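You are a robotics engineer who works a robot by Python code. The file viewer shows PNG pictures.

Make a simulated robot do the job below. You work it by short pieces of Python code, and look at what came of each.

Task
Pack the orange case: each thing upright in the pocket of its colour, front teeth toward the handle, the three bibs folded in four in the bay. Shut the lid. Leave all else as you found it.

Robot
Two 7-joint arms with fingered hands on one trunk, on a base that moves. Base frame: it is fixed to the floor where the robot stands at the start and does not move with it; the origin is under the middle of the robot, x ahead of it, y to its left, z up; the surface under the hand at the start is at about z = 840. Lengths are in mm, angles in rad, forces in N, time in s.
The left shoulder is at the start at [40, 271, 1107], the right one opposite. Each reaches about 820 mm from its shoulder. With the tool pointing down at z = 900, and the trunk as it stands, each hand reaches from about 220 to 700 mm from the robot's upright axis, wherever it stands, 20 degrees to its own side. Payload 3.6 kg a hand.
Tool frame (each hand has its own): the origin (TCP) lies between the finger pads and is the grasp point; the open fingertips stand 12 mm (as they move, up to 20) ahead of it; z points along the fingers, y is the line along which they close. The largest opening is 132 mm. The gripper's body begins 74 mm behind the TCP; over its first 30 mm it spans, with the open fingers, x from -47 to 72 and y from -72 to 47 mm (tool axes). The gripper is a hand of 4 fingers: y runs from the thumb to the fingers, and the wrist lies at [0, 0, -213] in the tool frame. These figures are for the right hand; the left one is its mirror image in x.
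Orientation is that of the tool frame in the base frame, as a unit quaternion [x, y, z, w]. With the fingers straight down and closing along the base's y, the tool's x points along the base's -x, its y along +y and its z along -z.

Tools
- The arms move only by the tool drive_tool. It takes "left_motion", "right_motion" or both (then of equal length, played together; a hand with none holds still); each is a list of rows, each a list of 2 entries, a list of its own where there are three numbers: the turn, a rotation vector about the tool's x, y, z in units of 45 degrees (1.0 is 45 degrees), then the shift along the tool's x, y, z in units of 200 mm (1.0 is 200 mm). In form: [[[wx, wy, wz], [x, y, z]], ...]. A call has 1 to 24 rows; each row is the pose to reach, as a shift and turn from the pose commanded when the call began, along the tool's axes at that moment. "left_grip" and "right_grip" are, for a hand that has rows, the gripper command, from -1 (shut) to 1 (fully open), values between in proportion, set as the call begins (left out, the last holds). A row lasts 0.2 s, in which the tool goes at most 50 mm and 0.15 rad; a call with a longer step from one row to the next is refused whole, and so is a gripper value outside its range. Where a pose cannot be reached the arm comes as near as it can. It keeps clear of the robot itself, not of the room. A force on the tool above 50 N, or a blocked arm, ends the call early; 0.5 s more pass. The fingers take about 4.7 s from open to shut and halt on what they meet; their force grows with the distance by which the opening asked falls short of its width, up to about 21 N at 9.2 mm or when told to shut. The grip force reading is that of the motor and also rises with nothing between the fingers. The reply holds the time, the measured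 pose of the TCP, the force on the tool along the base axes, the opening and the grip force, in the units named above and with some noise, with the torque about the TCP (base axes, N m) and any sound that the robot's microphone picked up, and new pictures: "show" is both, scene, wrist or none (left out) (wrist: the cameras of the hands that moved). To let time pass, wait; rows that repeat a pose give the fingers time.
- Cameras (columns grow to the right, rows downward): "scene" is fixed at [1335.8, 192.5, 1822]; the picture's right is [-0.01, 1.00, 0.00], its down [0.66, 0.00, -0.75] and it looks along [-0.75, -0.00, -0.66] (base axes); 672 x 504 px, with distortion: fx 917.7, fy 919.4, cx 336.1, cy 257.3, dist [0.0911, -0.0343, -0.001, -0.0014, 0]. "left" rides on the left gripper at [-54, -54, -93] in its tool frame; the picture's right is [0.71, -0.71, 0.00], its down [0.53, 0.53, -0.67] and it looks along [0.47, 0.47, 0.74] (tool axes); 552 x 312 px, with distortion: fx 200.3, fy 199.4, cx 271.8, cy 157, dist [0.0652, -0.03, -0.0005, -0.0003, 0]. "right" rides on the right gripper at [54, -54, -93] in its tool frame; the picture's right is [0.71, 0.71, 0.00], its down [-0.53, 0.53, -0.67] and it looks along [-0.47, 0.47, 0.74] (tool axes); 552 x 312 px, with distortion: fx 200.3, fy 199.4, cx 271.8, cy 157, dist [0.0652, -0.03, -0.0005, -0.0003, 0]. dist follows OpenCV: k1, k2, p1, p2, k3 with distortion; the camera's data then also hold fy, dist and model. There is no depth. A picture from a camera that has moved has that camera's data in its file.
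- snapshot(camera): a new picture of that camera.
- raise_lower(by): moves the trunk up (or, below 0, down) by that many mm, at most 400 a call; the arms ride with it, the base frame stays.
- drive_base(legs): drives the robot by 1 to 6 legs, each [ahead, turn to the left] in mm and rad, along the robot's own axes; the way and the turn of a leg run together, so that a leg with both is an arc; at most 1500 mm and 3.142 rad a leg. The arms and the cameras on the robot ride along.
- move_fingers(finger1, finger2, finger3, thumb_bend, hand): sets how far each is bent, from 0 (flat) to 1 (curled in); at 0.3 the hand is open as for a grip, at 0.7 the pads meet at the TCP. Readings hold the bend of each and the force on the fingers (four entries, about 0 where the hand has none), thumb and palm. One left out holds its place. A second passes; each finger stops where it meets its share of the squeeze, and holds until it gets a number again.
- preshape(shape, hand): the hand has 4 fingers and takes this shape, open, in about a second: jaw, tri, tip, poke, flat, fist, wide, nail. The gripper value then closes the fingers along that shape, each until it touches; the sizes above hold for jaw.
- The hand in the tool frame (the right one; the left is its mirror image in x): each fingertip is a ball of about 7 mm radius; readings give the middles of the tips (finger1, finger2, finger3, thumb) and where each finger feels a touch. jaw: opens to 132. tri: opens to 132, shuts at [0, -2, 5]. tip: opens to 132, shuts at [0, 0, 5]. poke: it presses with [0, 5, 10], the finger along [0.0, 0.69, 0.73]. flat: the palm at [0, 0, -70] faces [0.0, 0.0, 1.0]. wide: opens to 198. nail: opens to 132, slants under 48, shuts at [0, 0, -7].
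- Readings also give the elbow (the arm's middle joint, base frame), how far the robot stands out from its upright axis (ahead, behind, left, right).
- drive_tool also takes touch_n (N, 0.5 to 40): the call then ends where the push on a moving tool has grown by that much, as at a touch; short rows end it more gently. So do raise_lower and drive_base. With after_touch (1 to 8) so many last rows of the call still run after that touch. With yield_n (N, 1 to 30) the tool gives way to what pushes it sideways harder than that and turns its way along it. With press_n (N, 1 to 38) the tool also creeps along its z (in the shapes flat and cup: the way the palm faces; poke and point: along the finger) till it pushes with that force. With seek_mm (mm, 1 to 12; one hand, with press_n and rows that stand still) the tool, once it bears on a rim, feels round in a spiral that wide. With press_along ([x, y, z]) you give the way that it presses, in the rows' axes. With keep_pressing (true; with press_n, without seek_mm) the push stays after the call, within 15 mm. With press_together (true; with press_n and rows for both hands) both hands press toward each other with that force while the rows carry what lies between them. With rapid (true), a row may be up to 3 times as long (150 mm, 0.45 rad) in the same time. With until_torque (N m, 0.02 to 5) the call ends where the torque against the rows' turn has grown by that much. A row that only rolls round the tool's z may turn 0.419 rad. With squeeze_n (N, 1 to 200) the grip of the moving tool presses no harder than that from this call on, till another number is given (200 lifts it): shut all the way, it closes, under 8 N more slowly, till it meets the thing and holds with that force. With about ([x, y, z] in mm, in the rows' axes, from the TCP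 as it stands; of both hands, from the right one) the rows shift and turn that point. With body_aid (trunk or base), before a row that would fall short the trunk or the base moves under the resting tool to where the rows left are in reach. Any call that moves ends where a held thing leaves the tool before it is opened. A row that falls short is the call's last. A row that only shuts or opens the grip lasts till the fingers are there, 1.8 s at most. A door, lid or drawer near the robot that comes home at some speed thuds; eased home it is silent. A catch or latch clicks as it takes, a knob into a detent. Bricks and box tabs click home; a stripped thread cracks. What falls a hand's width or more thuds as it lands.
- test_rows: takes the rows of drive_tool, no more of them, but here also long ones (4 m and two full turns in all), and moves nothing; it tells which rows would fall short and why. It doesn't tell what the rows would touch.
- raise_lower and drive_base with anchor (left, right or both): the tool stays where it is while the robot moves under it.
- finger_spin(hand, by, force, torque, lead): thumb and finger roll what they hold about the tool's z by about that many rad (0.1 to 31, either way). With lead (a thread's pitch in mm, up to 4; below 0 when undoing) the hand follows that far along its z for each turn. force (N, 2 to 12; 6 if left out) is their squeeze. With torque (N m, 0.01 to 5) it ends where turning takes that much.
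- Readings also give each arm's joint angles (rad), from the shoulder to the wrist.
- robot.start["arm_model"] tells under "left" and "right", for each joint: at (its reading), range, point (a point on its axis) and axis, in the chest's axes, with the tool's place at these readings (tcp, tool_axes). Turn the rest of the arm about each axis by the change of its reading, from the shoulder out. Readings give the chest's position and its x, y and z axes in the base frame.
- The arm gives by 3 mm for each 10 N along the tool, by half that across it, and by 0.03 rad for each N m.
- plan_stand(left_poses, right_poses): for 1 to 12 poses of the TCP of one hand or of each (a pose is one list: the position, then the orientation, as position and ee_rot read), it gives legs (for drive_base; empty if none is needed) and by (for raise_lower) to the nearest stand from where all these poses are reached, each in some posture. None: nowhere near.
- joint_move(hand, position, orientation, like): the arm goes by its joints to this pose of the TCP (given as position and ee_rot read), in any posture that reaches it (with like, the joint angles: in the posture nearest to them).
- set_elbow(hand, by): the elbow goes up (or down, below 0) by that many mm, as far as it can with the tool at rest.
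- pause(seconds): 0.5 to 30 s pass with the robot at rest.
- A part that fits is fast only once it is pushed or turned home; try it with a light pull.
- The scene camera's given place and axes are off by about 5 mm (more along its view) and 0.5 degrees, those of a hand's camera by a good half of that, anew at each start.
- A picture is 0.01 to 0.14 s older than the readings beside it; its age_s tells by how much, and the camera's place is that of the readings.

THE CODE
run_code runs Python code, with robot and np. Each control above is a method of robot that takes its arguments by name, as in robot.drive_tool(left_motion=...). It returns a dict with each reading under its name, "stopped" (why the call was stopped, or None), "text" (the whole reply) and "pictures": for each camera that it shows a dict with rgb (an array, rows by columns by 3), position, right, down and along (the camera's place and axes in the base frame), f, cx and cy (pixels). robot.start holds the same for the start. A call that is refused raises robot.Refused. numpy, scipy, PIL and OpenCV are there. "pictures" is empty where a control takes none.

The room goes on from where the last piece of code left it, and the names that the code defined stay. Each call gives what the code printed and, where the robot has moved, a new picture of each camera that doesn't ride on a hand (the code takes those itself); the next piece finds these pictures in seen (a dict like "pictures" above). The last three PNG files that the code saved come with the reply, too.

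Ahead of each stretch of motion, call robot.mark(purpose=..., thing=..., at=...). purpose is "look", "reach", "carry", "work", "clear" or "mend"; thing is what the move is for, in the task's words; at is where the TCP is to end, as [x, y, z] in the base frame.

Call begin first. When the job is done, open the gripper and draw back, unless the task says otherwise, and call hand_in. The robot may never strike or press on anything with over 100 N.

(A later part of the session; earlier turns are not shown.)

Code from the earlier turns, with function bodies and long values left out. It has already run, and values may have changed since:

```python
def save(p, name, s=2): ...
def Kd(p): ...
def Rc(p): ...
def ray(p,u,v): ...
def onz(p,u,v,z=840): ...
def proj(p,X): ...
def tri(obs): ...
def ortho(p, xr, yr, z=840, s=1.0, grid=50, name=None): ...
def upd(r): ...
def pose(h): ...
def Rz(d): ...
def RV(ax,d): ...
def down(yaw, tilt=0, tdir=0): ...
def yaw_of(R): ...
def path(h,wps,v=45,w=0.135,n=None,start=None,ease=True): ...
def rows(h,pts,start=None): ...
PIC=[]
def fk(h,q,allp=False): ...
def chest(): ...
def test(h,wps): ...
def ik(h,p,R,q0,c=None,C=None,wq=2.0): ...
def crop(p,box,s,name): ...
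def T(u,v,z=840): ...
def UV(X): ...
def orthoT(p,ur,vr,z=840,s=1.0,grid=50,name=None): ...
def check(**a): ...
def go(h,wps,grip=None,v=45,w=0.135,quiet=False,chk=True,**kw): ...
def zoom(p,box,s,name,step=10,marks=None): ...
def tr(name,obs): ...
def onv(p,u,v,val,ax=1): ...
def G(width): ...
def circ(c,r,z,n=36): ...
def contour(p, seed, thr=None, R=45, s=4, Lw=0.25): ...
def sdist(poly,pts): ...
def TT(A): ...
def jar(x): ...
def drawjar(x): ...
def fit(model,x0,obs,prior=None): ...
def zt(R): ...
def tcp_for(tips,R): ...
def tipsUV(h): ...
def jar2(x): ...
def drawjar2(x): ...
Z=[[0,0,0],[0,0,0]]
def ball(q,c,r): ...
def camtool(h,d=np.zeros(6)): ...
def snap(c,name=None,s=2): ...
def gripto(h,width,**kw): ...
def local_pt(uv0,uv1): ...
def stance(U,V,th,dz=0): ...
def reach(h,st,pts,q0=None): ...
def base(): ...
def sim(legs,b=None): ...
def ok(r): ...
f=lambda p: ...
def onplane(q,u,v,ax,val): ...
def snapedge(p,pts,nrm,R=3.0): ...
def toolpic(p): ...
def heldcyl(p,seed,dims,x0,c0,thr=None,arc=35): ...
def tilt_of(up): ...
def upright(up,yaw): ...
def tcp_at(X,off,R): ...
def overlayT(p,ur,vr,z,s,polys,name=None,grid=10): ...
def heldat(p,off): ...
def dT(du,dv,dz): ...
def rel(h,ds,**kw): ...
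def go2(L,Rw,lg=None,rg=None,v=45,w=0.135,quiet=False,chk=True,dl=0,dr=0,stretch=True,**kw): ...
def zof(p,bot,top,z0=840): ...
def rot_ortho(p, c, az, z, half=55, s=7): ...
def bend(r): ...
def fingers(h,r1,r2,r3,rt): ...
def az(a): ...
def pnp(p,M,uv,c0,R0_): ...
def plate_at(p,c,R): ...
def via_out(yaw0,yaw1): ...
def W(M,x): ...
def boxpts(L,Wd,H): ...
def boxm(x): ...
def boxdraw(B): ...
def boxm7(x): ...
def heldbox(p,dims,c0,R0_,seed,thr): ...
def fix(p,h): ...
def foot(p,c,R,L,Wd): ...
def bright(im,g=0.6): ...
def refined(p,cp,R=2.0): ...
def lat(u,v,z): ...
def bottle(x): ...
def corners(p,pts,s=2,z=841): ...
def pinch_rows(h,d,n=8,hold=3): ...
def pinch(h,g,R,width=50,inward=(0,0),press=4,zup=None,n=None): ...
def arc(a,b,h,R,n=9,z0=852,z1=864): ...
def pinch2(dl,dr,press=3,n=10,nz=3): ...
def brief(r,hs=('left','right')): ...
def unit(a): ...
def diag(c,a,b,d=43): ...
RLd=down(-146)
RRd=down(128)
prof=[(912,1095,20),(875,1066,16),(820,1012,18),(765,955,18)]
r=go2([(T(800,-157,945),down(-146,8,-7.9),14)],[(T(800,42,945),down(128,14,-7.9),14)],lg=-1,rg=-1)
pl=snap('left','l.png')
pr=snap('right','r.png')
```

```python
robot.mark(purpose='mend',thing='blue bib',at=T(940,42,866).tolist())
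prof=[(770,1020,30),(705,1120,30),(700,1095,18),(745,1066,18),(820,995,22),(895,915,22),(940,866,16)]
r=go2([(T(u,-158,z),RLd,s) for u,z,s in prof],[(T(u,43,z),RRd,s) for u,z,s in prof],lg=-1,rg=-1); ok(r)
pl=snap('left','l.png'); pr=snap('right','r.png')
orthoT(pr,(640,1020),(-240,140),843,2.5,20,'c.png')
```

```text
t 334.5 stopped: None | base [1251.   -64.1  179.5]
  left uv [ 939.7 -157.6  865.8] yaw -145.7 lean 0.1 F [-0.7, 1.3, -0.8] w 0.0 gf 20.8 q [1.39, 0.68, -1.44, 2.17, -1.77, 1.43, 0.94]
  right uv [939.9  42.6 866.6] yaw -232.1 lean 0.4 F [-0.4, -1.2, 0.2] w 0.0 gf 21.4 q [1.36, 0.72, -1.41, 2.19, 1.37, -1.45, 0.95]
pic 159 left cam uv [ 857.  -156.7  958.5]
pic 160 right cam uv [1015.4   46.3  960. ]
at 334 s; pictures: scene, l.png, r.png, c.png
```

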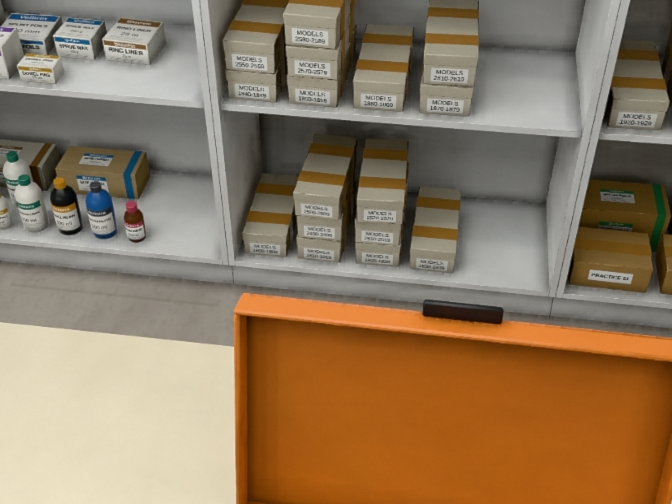

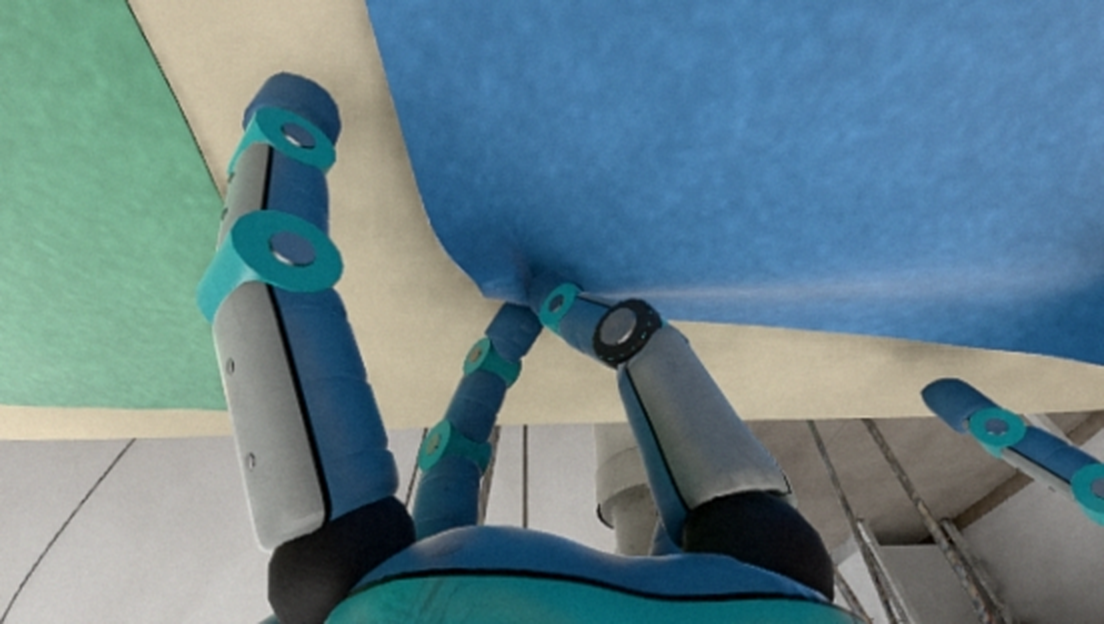

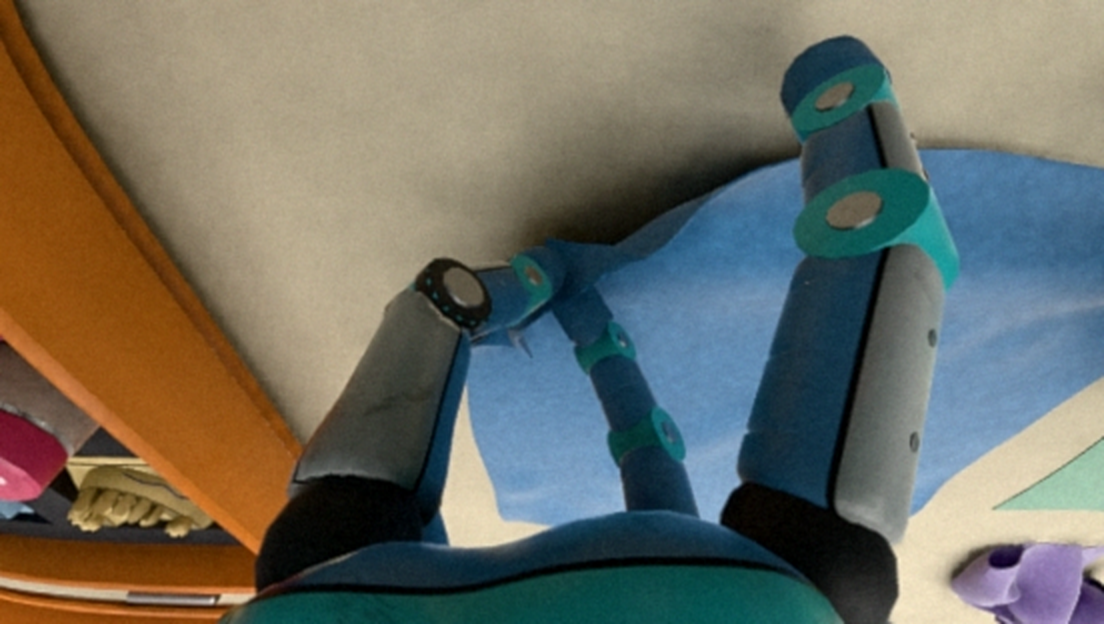

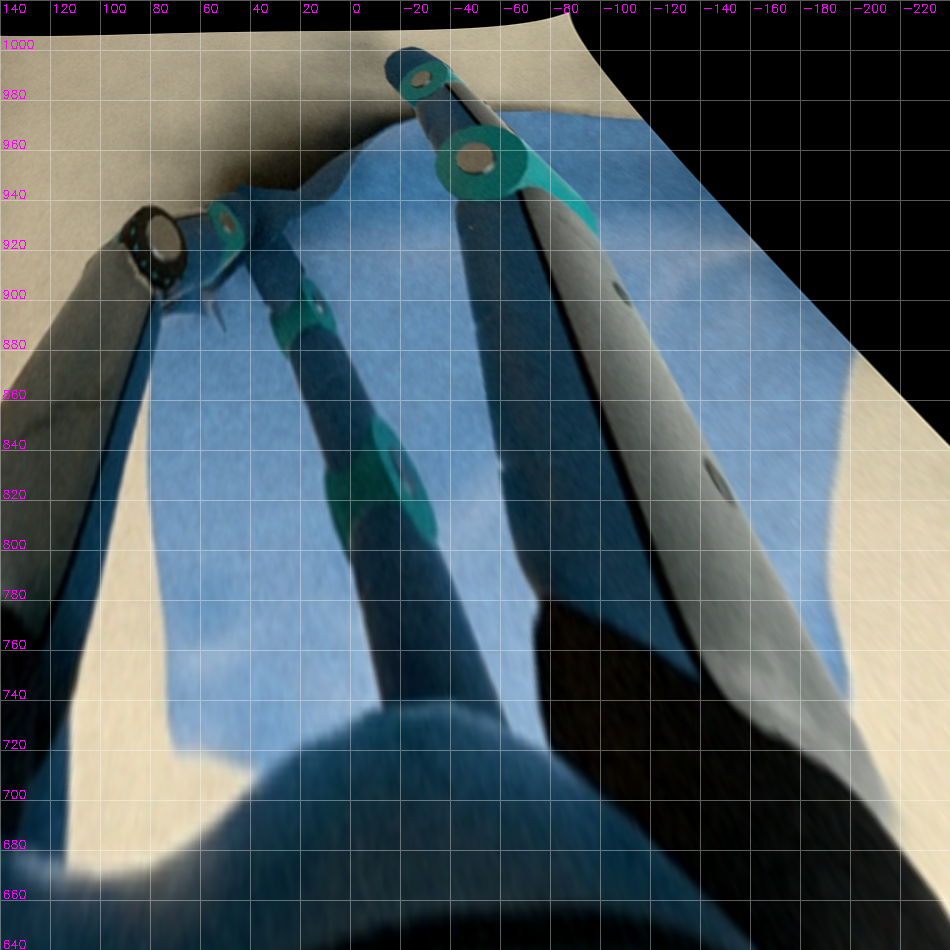

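```python
robot.mark(purpose='clear',thing='blue bib',at=T(955,58,852).tolist())
r=go2([(T(943,-158,852),RLd,8)],[(T(943,43,853),RRd,8)],lg=-1,rg=-1); ok(r)
r=upd(robot.drive_tool(left_motion=pinch_rows('left',(16,-16),9,1),right_motion=pinch_rows('right',(16,16),9,1),left_grip=G(54),right_grip=G(54),press_n=2)); brief(r)
robot.mark(purpose='reach',thing='blue bib',at=T(860,50,980).tolist())
r=go2([(T(959,-174,885),RLd,14),(T(870,-185,990),down(-110),30)],[(T(959,59,885),RRd,14),(T(900,55,990),down(112),30)],lg=G(60),rg=G(60)); ok(r)
pl=snap('left','l.png'); pr=snap('right','r.png')
orthoT(pl,(660,1040),(-240,140),843,2.5,20,'c.png')
```

```text
t 335.5 stopped: None | base [1251.   -64.1  179.5]
  left uv [ 943.  -158.3  852.3] yaw -146.3 lean 0.4 F [-0.4, 2.0, -0.7] w 0.0 gf 20.6 q [1.37, 0.67, -1.46, 2.17, -1.8, 1.42, 0.94]
  right uv [943.3  43.1 853.7] yaw -232.0 lean 0.2 F [-0.1, -1.5, 1.8] w 0.0 gf 21.5 q [1.33, 0.71, -1.44, 2.2, 1.33, -1.44, 0.96]
t 338.0 stopped: None | base [1251.   -64.1  179.5]
  left uv [ 958.4 -173.8  850.4] yaw -146.3 lean 0.3 F [-1.2, 2.8, 2.9] w 55.9 gf 0.1 q [1.35, 0.71, -1.48, 2.25, -1.83, 1.42, 0.98]
  right uv [958.9  59.  851.8] yaw -232.0 lean 0.4 F [-0.6, -1.4, 1.4] w 55.5 gf 0.1 q [1.31, 0.76, -1.45, 2.28, 1.29, -1.44, 0.99]
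t 340.8 stopped: None | base [1251.   -64.1  179.5]
  left uv [ 870.  -185.8  988.5] yaw -109.7 lean 0.1 F [-0.8, 0.8, -0.9] w 59.9 gf 0.2 q [1.56, 0.84, -1.23, 2.01, -1.44, 1.58, 1.28]
  right uv [899.6  55.2 988.3] yaw -248.0 lean 0.2 F [0.0, -0.3, 0.0] w 60.3 gf 0.1 q [1.54, 0.84, -1.2, 2.11, 1.7, -1.59, 1.07]
pic 161 left cam uv [ 800.9 -233.1 1081.2]
pic 162 right cam uv [ 974.    38.  1081.1]
at 341 s; pictures: scene, l.png, r.png, c.png
```

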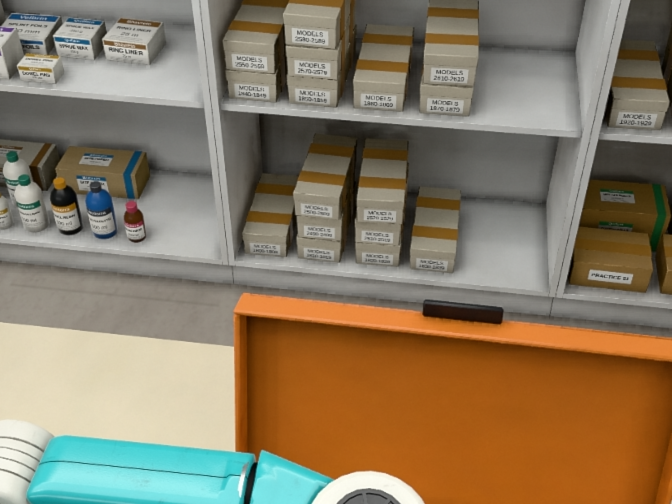

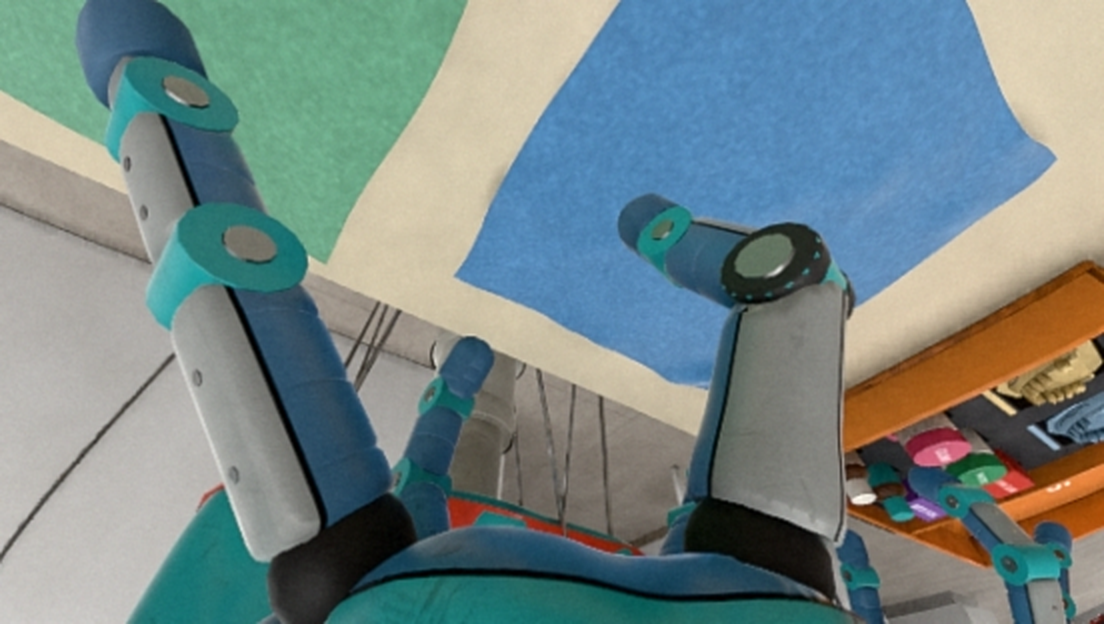

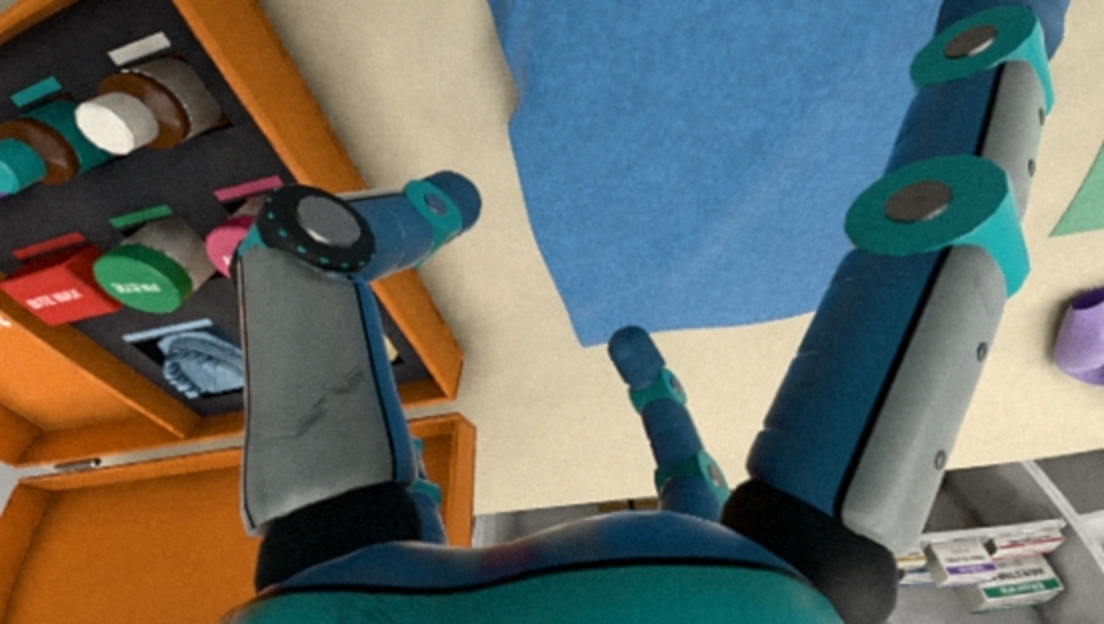

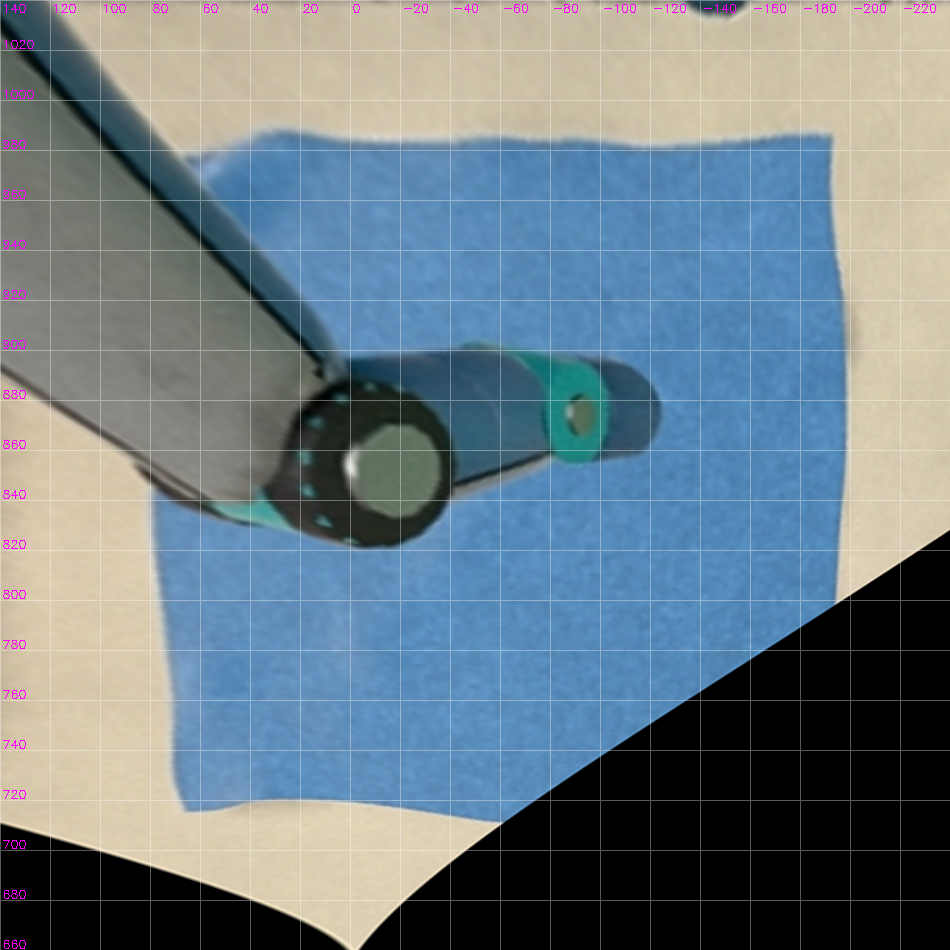

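```python
print(corners(pr,[(582,347),(700,328),(812,313),(510,130),(530,225)],z=841)); print(corners(pl,[(455,275),(1055,158),(545,112)],z=841))
RL1=down(-97.9); RR1=down(82.1)
robot.mark(purpose='reach',thing='blue bib',at=T(851,56,851).tolist())
r=go2([(T(847,-174,900),RL1,28),(T(847,-174,854),RL1,13)],[(T(851,56,900),RR1,28),(T(851,56,854),RR1,13)]); ok(r)
def press2(n=5,press=4):
    r=upd(robot.drive_tool(left_motion=[Z]*n,right_motion=[Z]*n,press_n=press)); brief(r); return r
def shut2(dl=(0,0),dr=(0,0),n=11,press=4):
    r=upd(robot.drive_tool(left_motion=pinch_rows('left',dl,n),right_motion=pinch_rows('right',dr,n),left_grip=-1,right_grip=-1,press_n=press)); brief(r); return r
press2(); shut2()
robot.mark(purpose='work',thing='blue bib',at=T(851,54,915).tolist())
r=go2([(T(847,-174,872),RL1,8),(T(850,-172,915),RL1,18)],[(T(851,56,872),RR1,8),(T(853,54,915),RR1,18)],lg=-1,rg=-1); ok(r)
pl=snap('left','l.png'); pr=snap('right','r.png')
```

```text
[[ 720.    71.6]
 [ 717.7  -26.6]
 [ 712.4 -110.2]
 [ 906.2   75.9]
 [ 845.9   81.8]]
[[ 986.2 -191.1]
 [ 715.2   67.6]
 [ 856.9 -196.4]]
t 343.0 stopped: None | base [1251.   -64.1  179.5]
  left uv [ 847.2 -173.7  853.8] yaw -98.3 lean 0.1 F [-0.6, 0.7, -1.0] w 59.9 gf 0.0 q [1.38, 0.71, -1.42, 1.87, -1.72, 1.39, 1.44]
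  right uv [851.9  55.9 853.3] yaw 82.1 lean 0.3 F [0.0, -0.5, 0.2] w 60.3 gf 0.2 q [1.35, 0.73, -1.4, 1.9, 1.41, -1.41, 1.44]
t 344.1 stopped: None | base [1251.   -64.1  179.5]
  left uv [ 847.5 -173.6  850.4] yaw -98.3 lean 0.2 F [-0.8, 1.4, 4.4] w 59.9 gf 0.1 q [1.37, 0.7, -1.42, 1.86, -1.72, 1.38, 1.44]
  right uv [852.2  55.8 851. ] yaw 82.1 lean 0.3 F [-0.3, 0.1, 6.0] w 60.7 gf 0.0 q [1.34, 0.73, -1.4, 1.89, 1.4, -1.41, 1.44]
t 350.5 stopped: None | base [1251.   -64.1  179.5]
  left uv [ 847.4 -172.7  849. ] yaw -98.2 lean 0.4 F [-0.9, 2.3, 4.4] w 6.7 gf 20.8 q [1.36, 0.7, -1.42, 1.86, -1.73, 1.38, 1.44]
  right uv [852.4  55.2 853. ] yaw 82.3 lean 0.2 F [-0.5, -2.6, 2.9] w 0.0 gf 21.2 q [1.34, 0.73, -1.4, 1.9, 1.41, -1.41, 1.44]
t 352.3 stopped: None | base [1251.   -64.1  179.5]
  left uv [ 849.7 -172.9  912.8] yaw -97.7 lean 0.2 F [-0.8, 1.0, -1.2] w 6.7 gf 21.2 q [1.46, 0.75, -1.34, 1.91, -1.6, 1.48, 1.46]
  right uv [852.   54.7 913.5] yaw 81.9 lean 0.2 F [0.1, -0.6, 0.1] w 0.0 gf 21.1 q [1.43, 0.77, -1.31, 1.93, 1.53, -1.5, 1.44]
pic 163 left cam uv [ 791.6 -233.3 1006. ]
pic 164 right cam uv [ 907.4    3.3 1006.7]
at 352 s; pictures: scene, l.png, r.png
```

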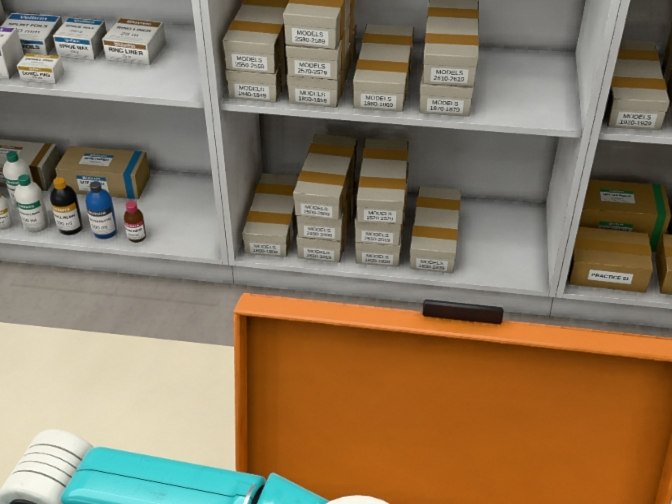

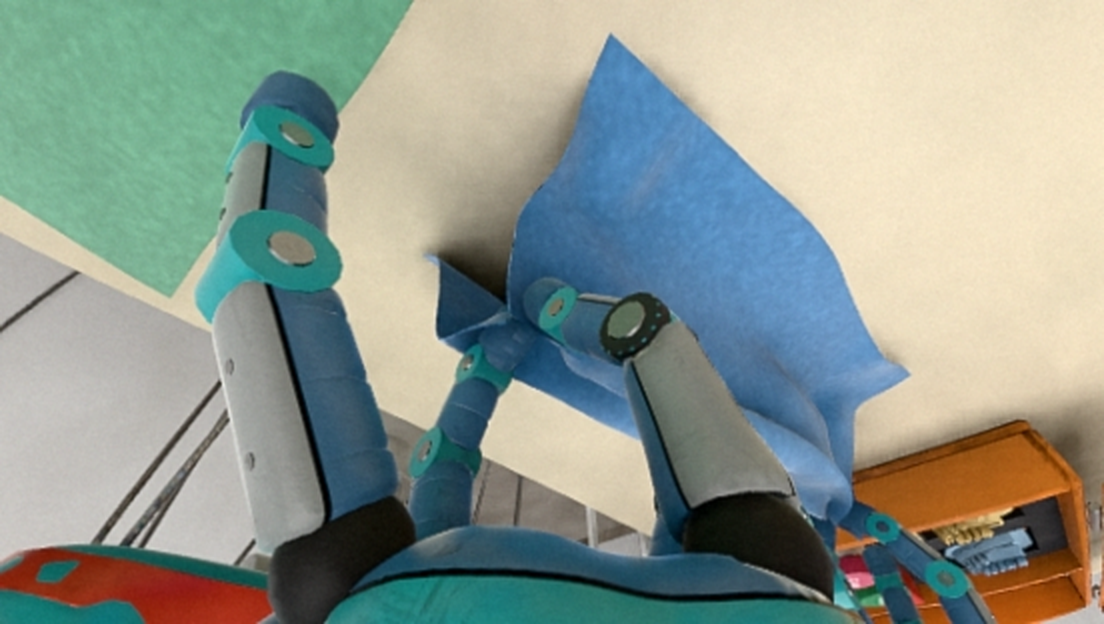

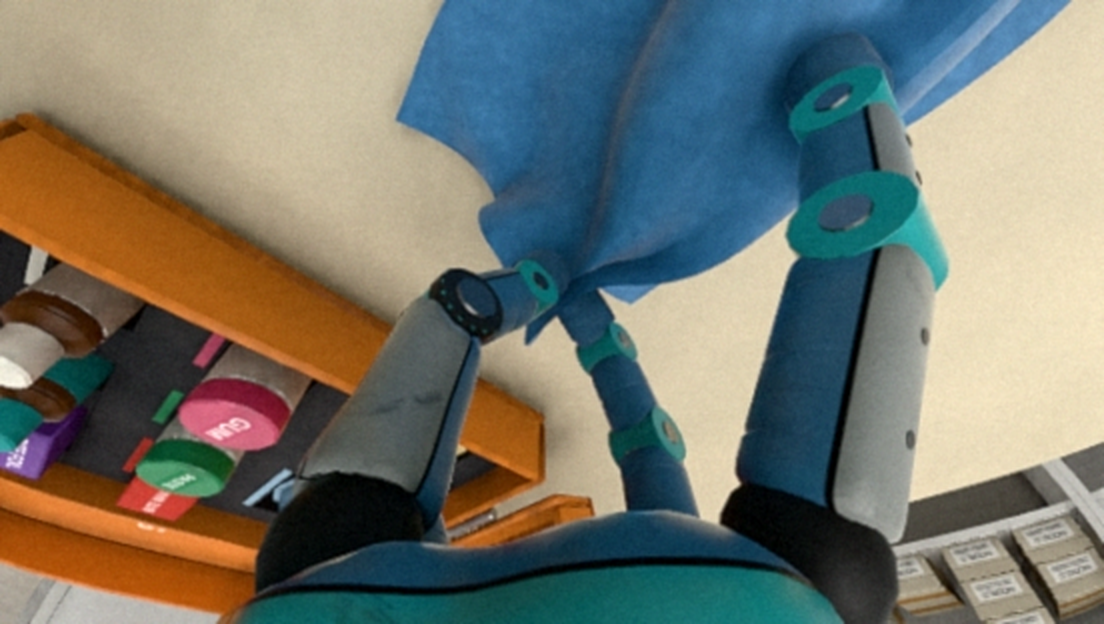

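```python
robot.mark(purpose='work',thing='blue bib',at=T(730,52,864).tolist())
prof=[(872,960,22),(900,992,18),(885,972,14),(845,952,16),(785,905,18),(730,864,16)]
r=go2([(T(u,-174,z),RL1,s) for u,z,s in prof],[(T(u,54,z),RR1,s) for u,z,s in prof],lg=-1,rg=-1); ok(r)
pl=snap('left','l.png'); pr=snap('right','r.png')
```

```text
t 357.1 stopped: None | base [1251.   -64.1  179.5]
  left uv [ 730.  -174.3  863.9] yaw -97.7 lean 0.4 F [-0.8, 0.7, -1.0] w 6.7 gf 21.2 q [1.42, 0.56, -1.37, 1.32, -1.63, 1.42, 1.04]
  right uv [729.9  54.1 865.6] yaw 82.0 lean 0.2 F [0.2, -0.4, 0.1] w 0.0 gf 20.9 q [1.41, 0.58, -1.35, 1.34, 1.5, -1.42, 1.03]
pic 165 left cam uv [ 672.5 -234.7  956.4]
pic 166 right cam uv [786.4   2.6 958. ]
at 357 s; pictures: scene, l.png, r.png
```

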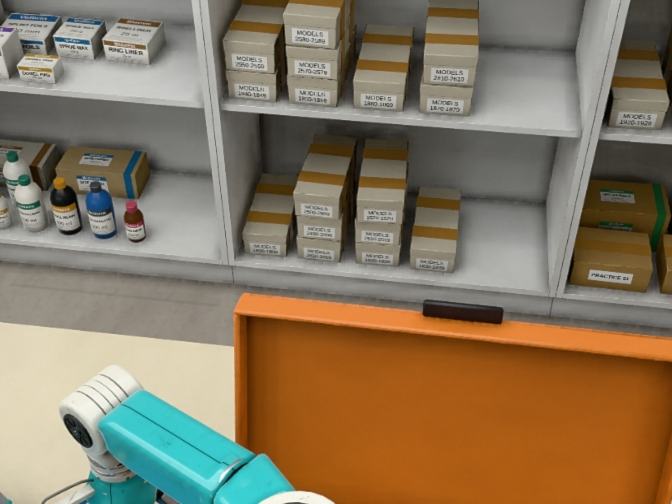

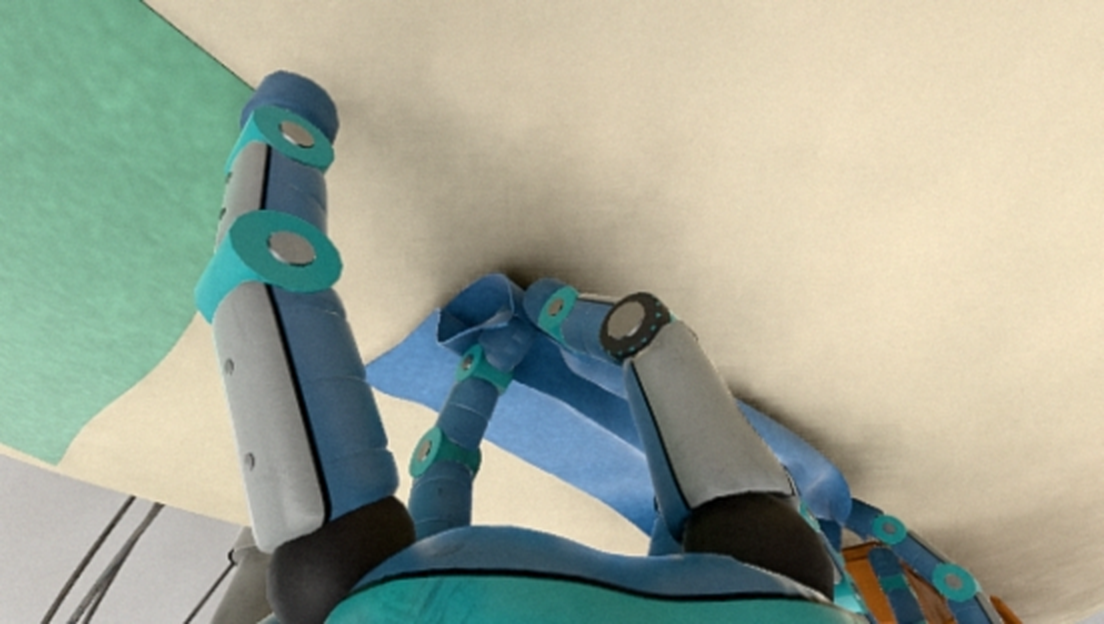

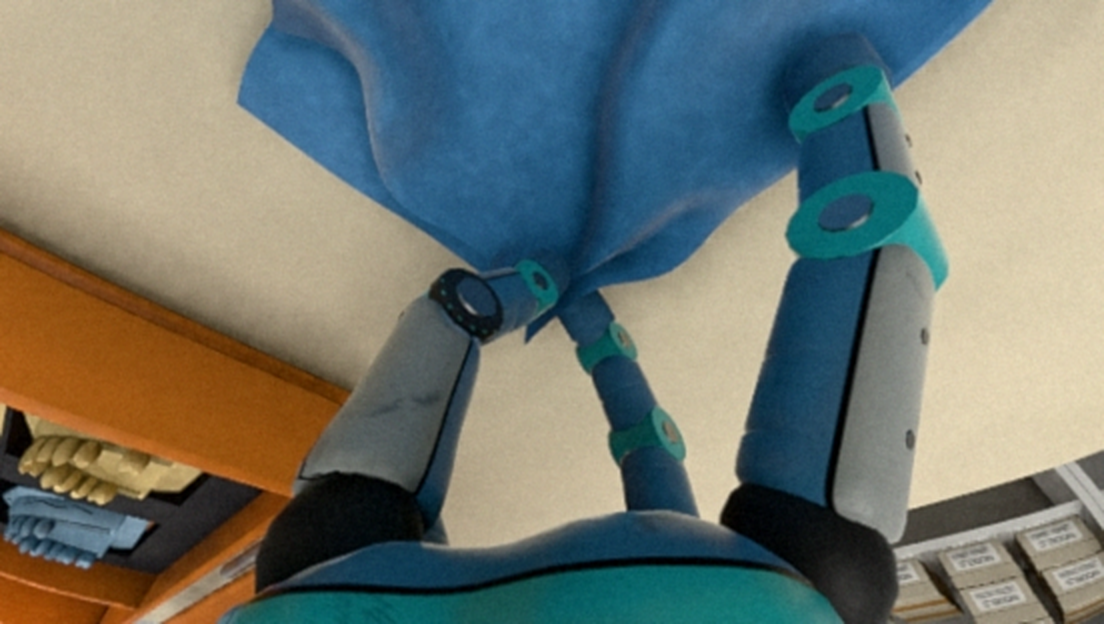

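```python
robot.mark(purpose='clear',thing='blue bib',at=T(800,20,985).tolist())
r=upd(robot.drive_tool(left_motion=pinch_rows('left',(-18,0),8,1),right_motion=pinch_rows('right',(-18,0),8,1),left_grip=G(50),right_grip=G(50))); ok(r)
r=go2([(T(706,-174,900),RL1,14),(T(790,-235,995),down(-55),30)],[(T(706,54,900),RR1,14),(T(790,25,995),down(150),30)],rg=G(76)); ok(r)
pl=snap('left','l.png'); pr=snap('right','r.png')
orthoT(pl,(660,920),(-240,140),845,2.5,20,'c.png')
```

```text
t 362.3 stopped: None | base [1251.   -64.1  179.5]
  left uv [ 790.5 -236.6  994.6] yaw -55.0 lean 0.3 F [-1.1, 0.9, -1.1] w 51.1 gf 0.1 q [1.56, 0.92, -1.26, 1.76, -1.44, 1.57, 1.91]
  right uv [790.   24.9 995.6] yaw -209.7 lean 0.1 F [0.0, -0.2, -0.2] w 75.1 gf 0.1 q [1.57, 0.66, -1.21, 1.61, 1.66, -1.64, 0.08]
pic 167 left cam uv [ 788.2 -320.3 1087.3]
pic 168 right cam uv [ 858.9   57.9 1088.4]
at 362 s; pictures: scene, l.png, r.png, c.png
```

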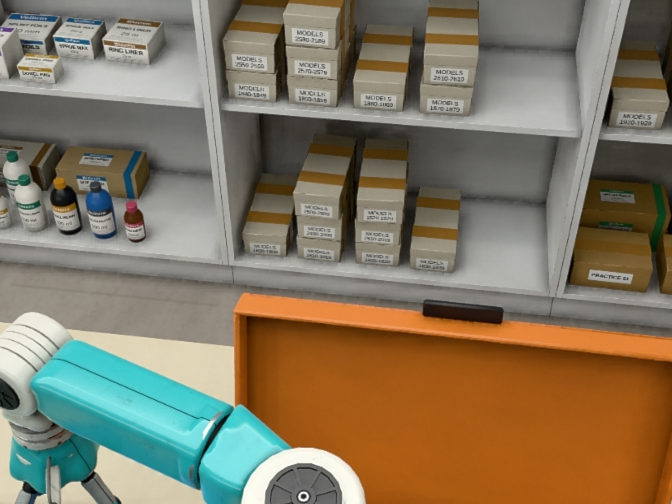

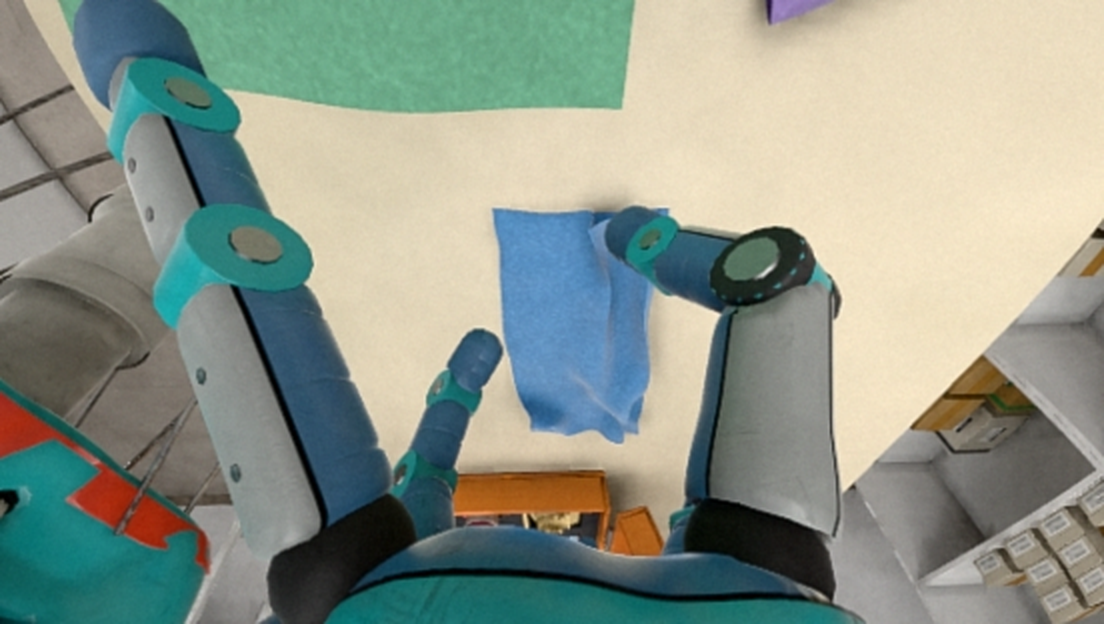

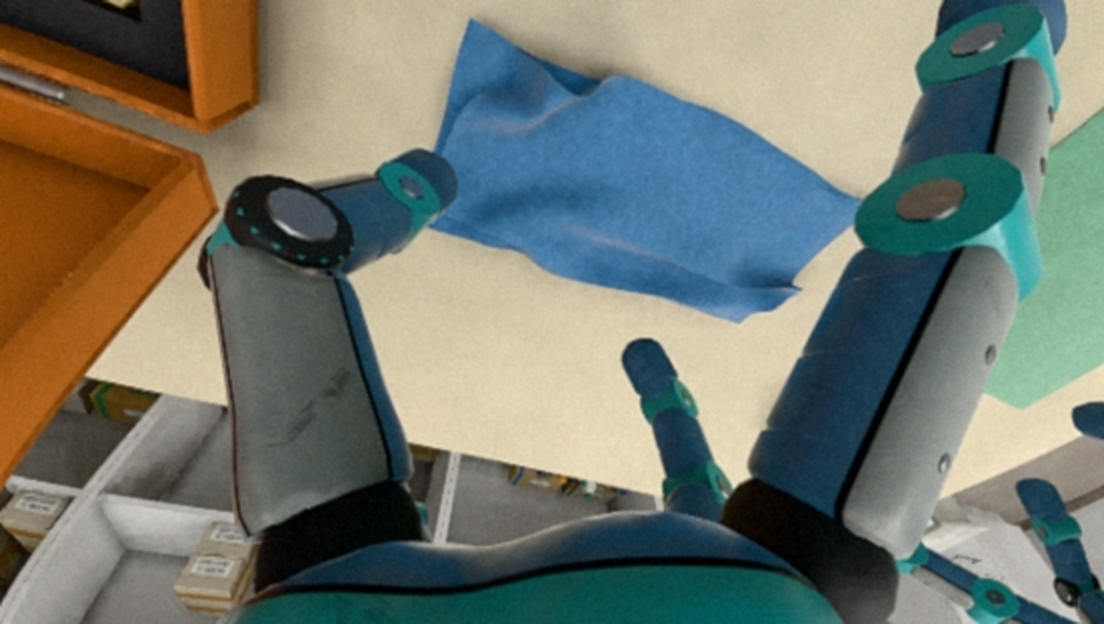

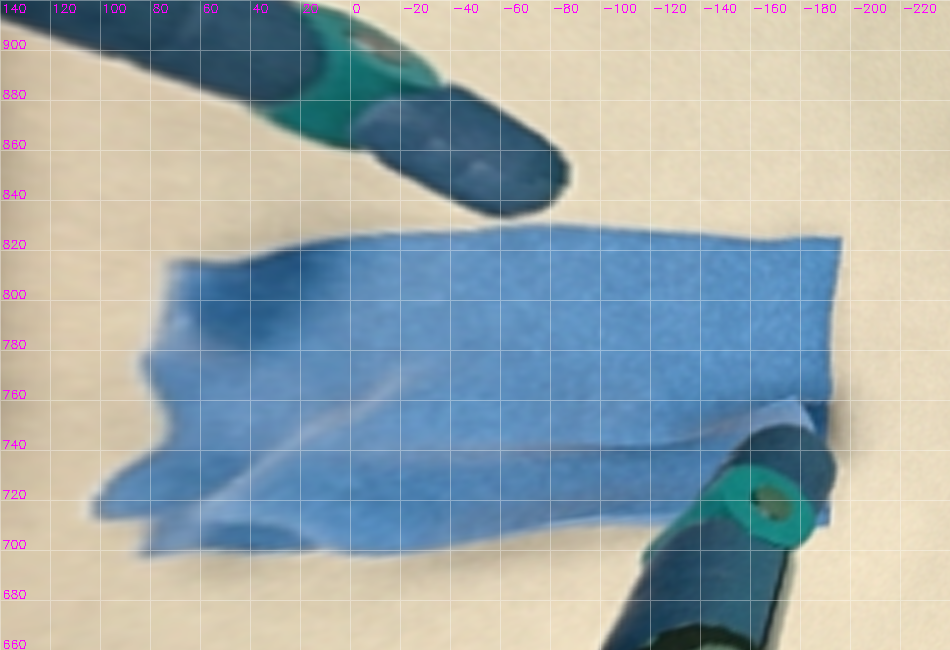

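```python
orthoT(pr,(660,920),(-240,140),845,2.5,20,'c.png'); zoom(pl,(235,90,345,230),6,'a.png'); zoom(pr,(200,0,440,175),4,'b.png')
```

```text
at 362 s; pictures: c.png, a.png, b.png
```

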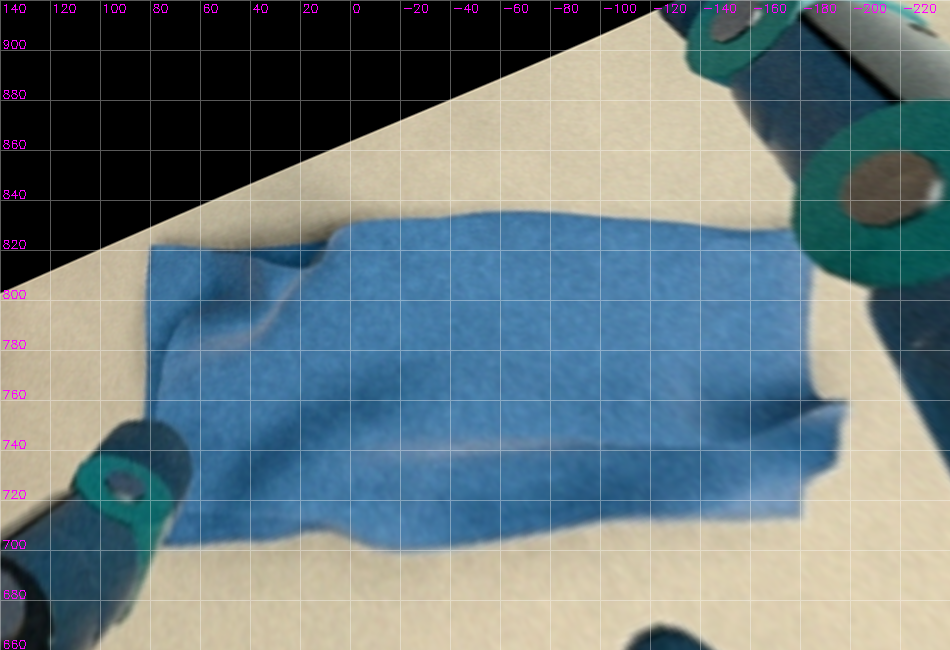

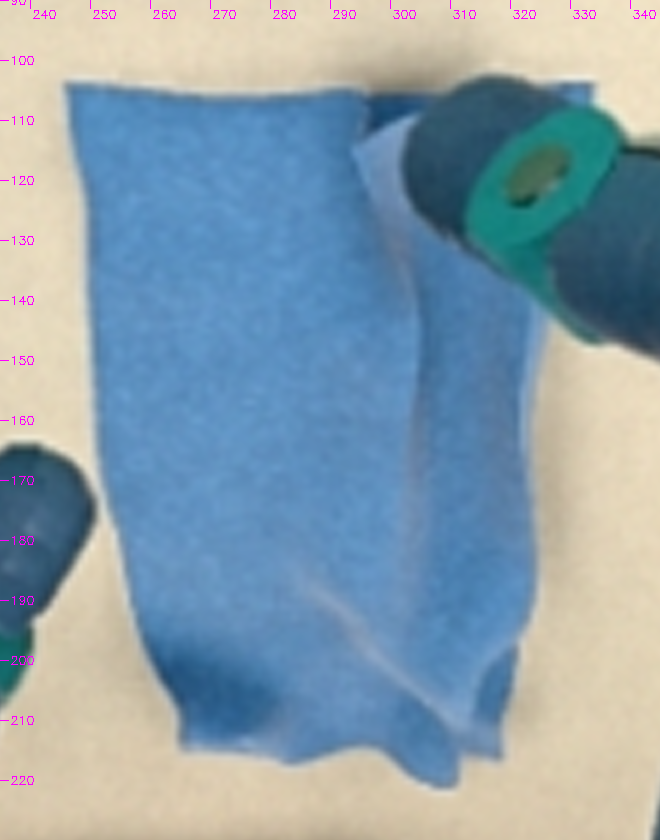

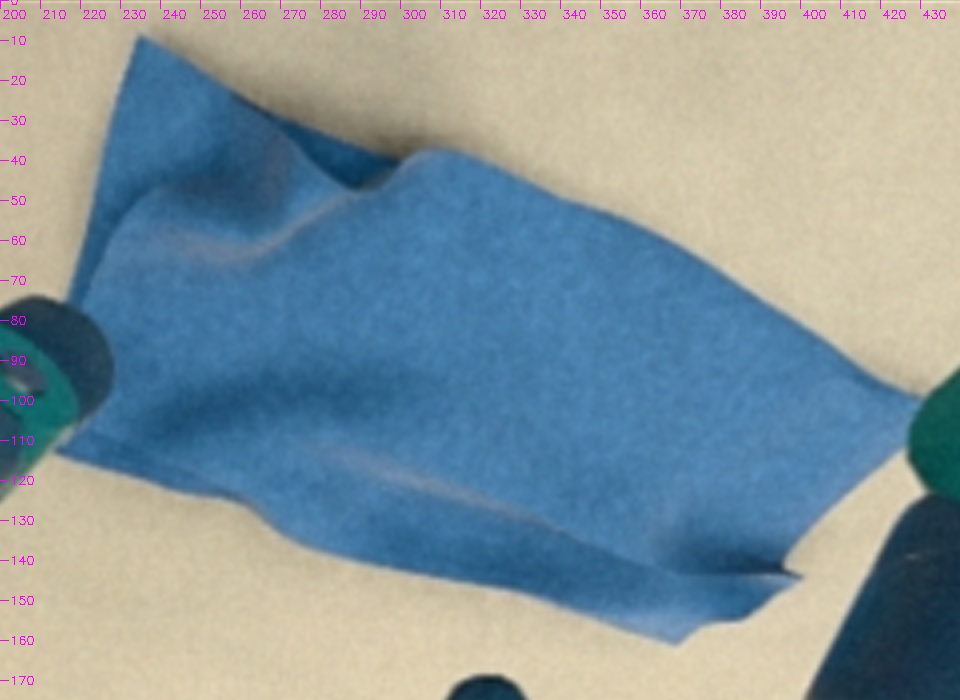

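```python
RR2=down(172.1)
robot.mark(purpose='reach',thing='blue bib',at=T(768,-54,851).tolist())
ok(go('right',[(T(770,-50,905),RR2,30),(T(768,-54,854),RR2,14)],grip=G(76)))
r=upd(robot.drive_tool(right_motion=[Z]*5,press_n=4)); brief(r,('right',))
r=upd(robot.drive_tool(right_motion=[Z]*15,right_grip=-1,press_n=4)); brief(r,('right',))
pl=snap('left','l0.png')
robot.mark(purpose='work',thing='blue bib',at=T(775,-54,985).tolist())
ok(go('right',[(T(768,-54,875),RR2,10),(T(775,-50,985),RR2,22)],grip=-1))
pl=snap('left','l.png'); pr=snap('right','r.png')
```

```text
t 364.3 stopped: None | base [1251.   -64.1  179.5]
  right uv [768.5 -53.6 852.8] yaw -188.3 lean 0.5 F [0.2, -0.3, 0.1] w 75.1 gf 0.0 q [1.45, 0.32, -1.36, 1.25, 1.47, -1.44, -0.36]
t 365.5 stopped: None | base [1251.   -64.1  179.5]
  right uv [768.4 -53.6 851. ] yaw -188.1 lean 0.3 F [0.7, 0.0, 3.9] w 74.7 gf 0.2 q [1.45, 0.32, -1.36, 1.25, 1.47, -1.43, -0.36]
t 372.4 stopped: None | base [1251.   -64.1  179.5]
  right uv [767.7 -53.3 852. ] yaw -188.3 lean 0.3 F [0.5, 0.2, 5.3] w 0.0 gf 21.5 q [1.45, 0.32, -1.36, 1.25, 1.47, -1.44, -0.36]
pic 169 left cam uv [ 787.9 -320.1 1087.5]
t 374.6 stopped: None | base [1251.   -64.1  179.5]
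  right uv [775.9 -49.6 983.7] yaw -187.7 lean 0.3 F [0.1, -0.4, 0.1] w 0.0 gf 21.4 q [1.62, 0.42, -1.23, 1.36, 1.61, -1.63, -0.32]
pic 170 left cam uv [ 787.6 -320.1 1087.4]
pic 171 right cam uv [ 827.9    5.9 1076.3]
at 375 s; pictures: scene, l0.png, l.png, r.png
```

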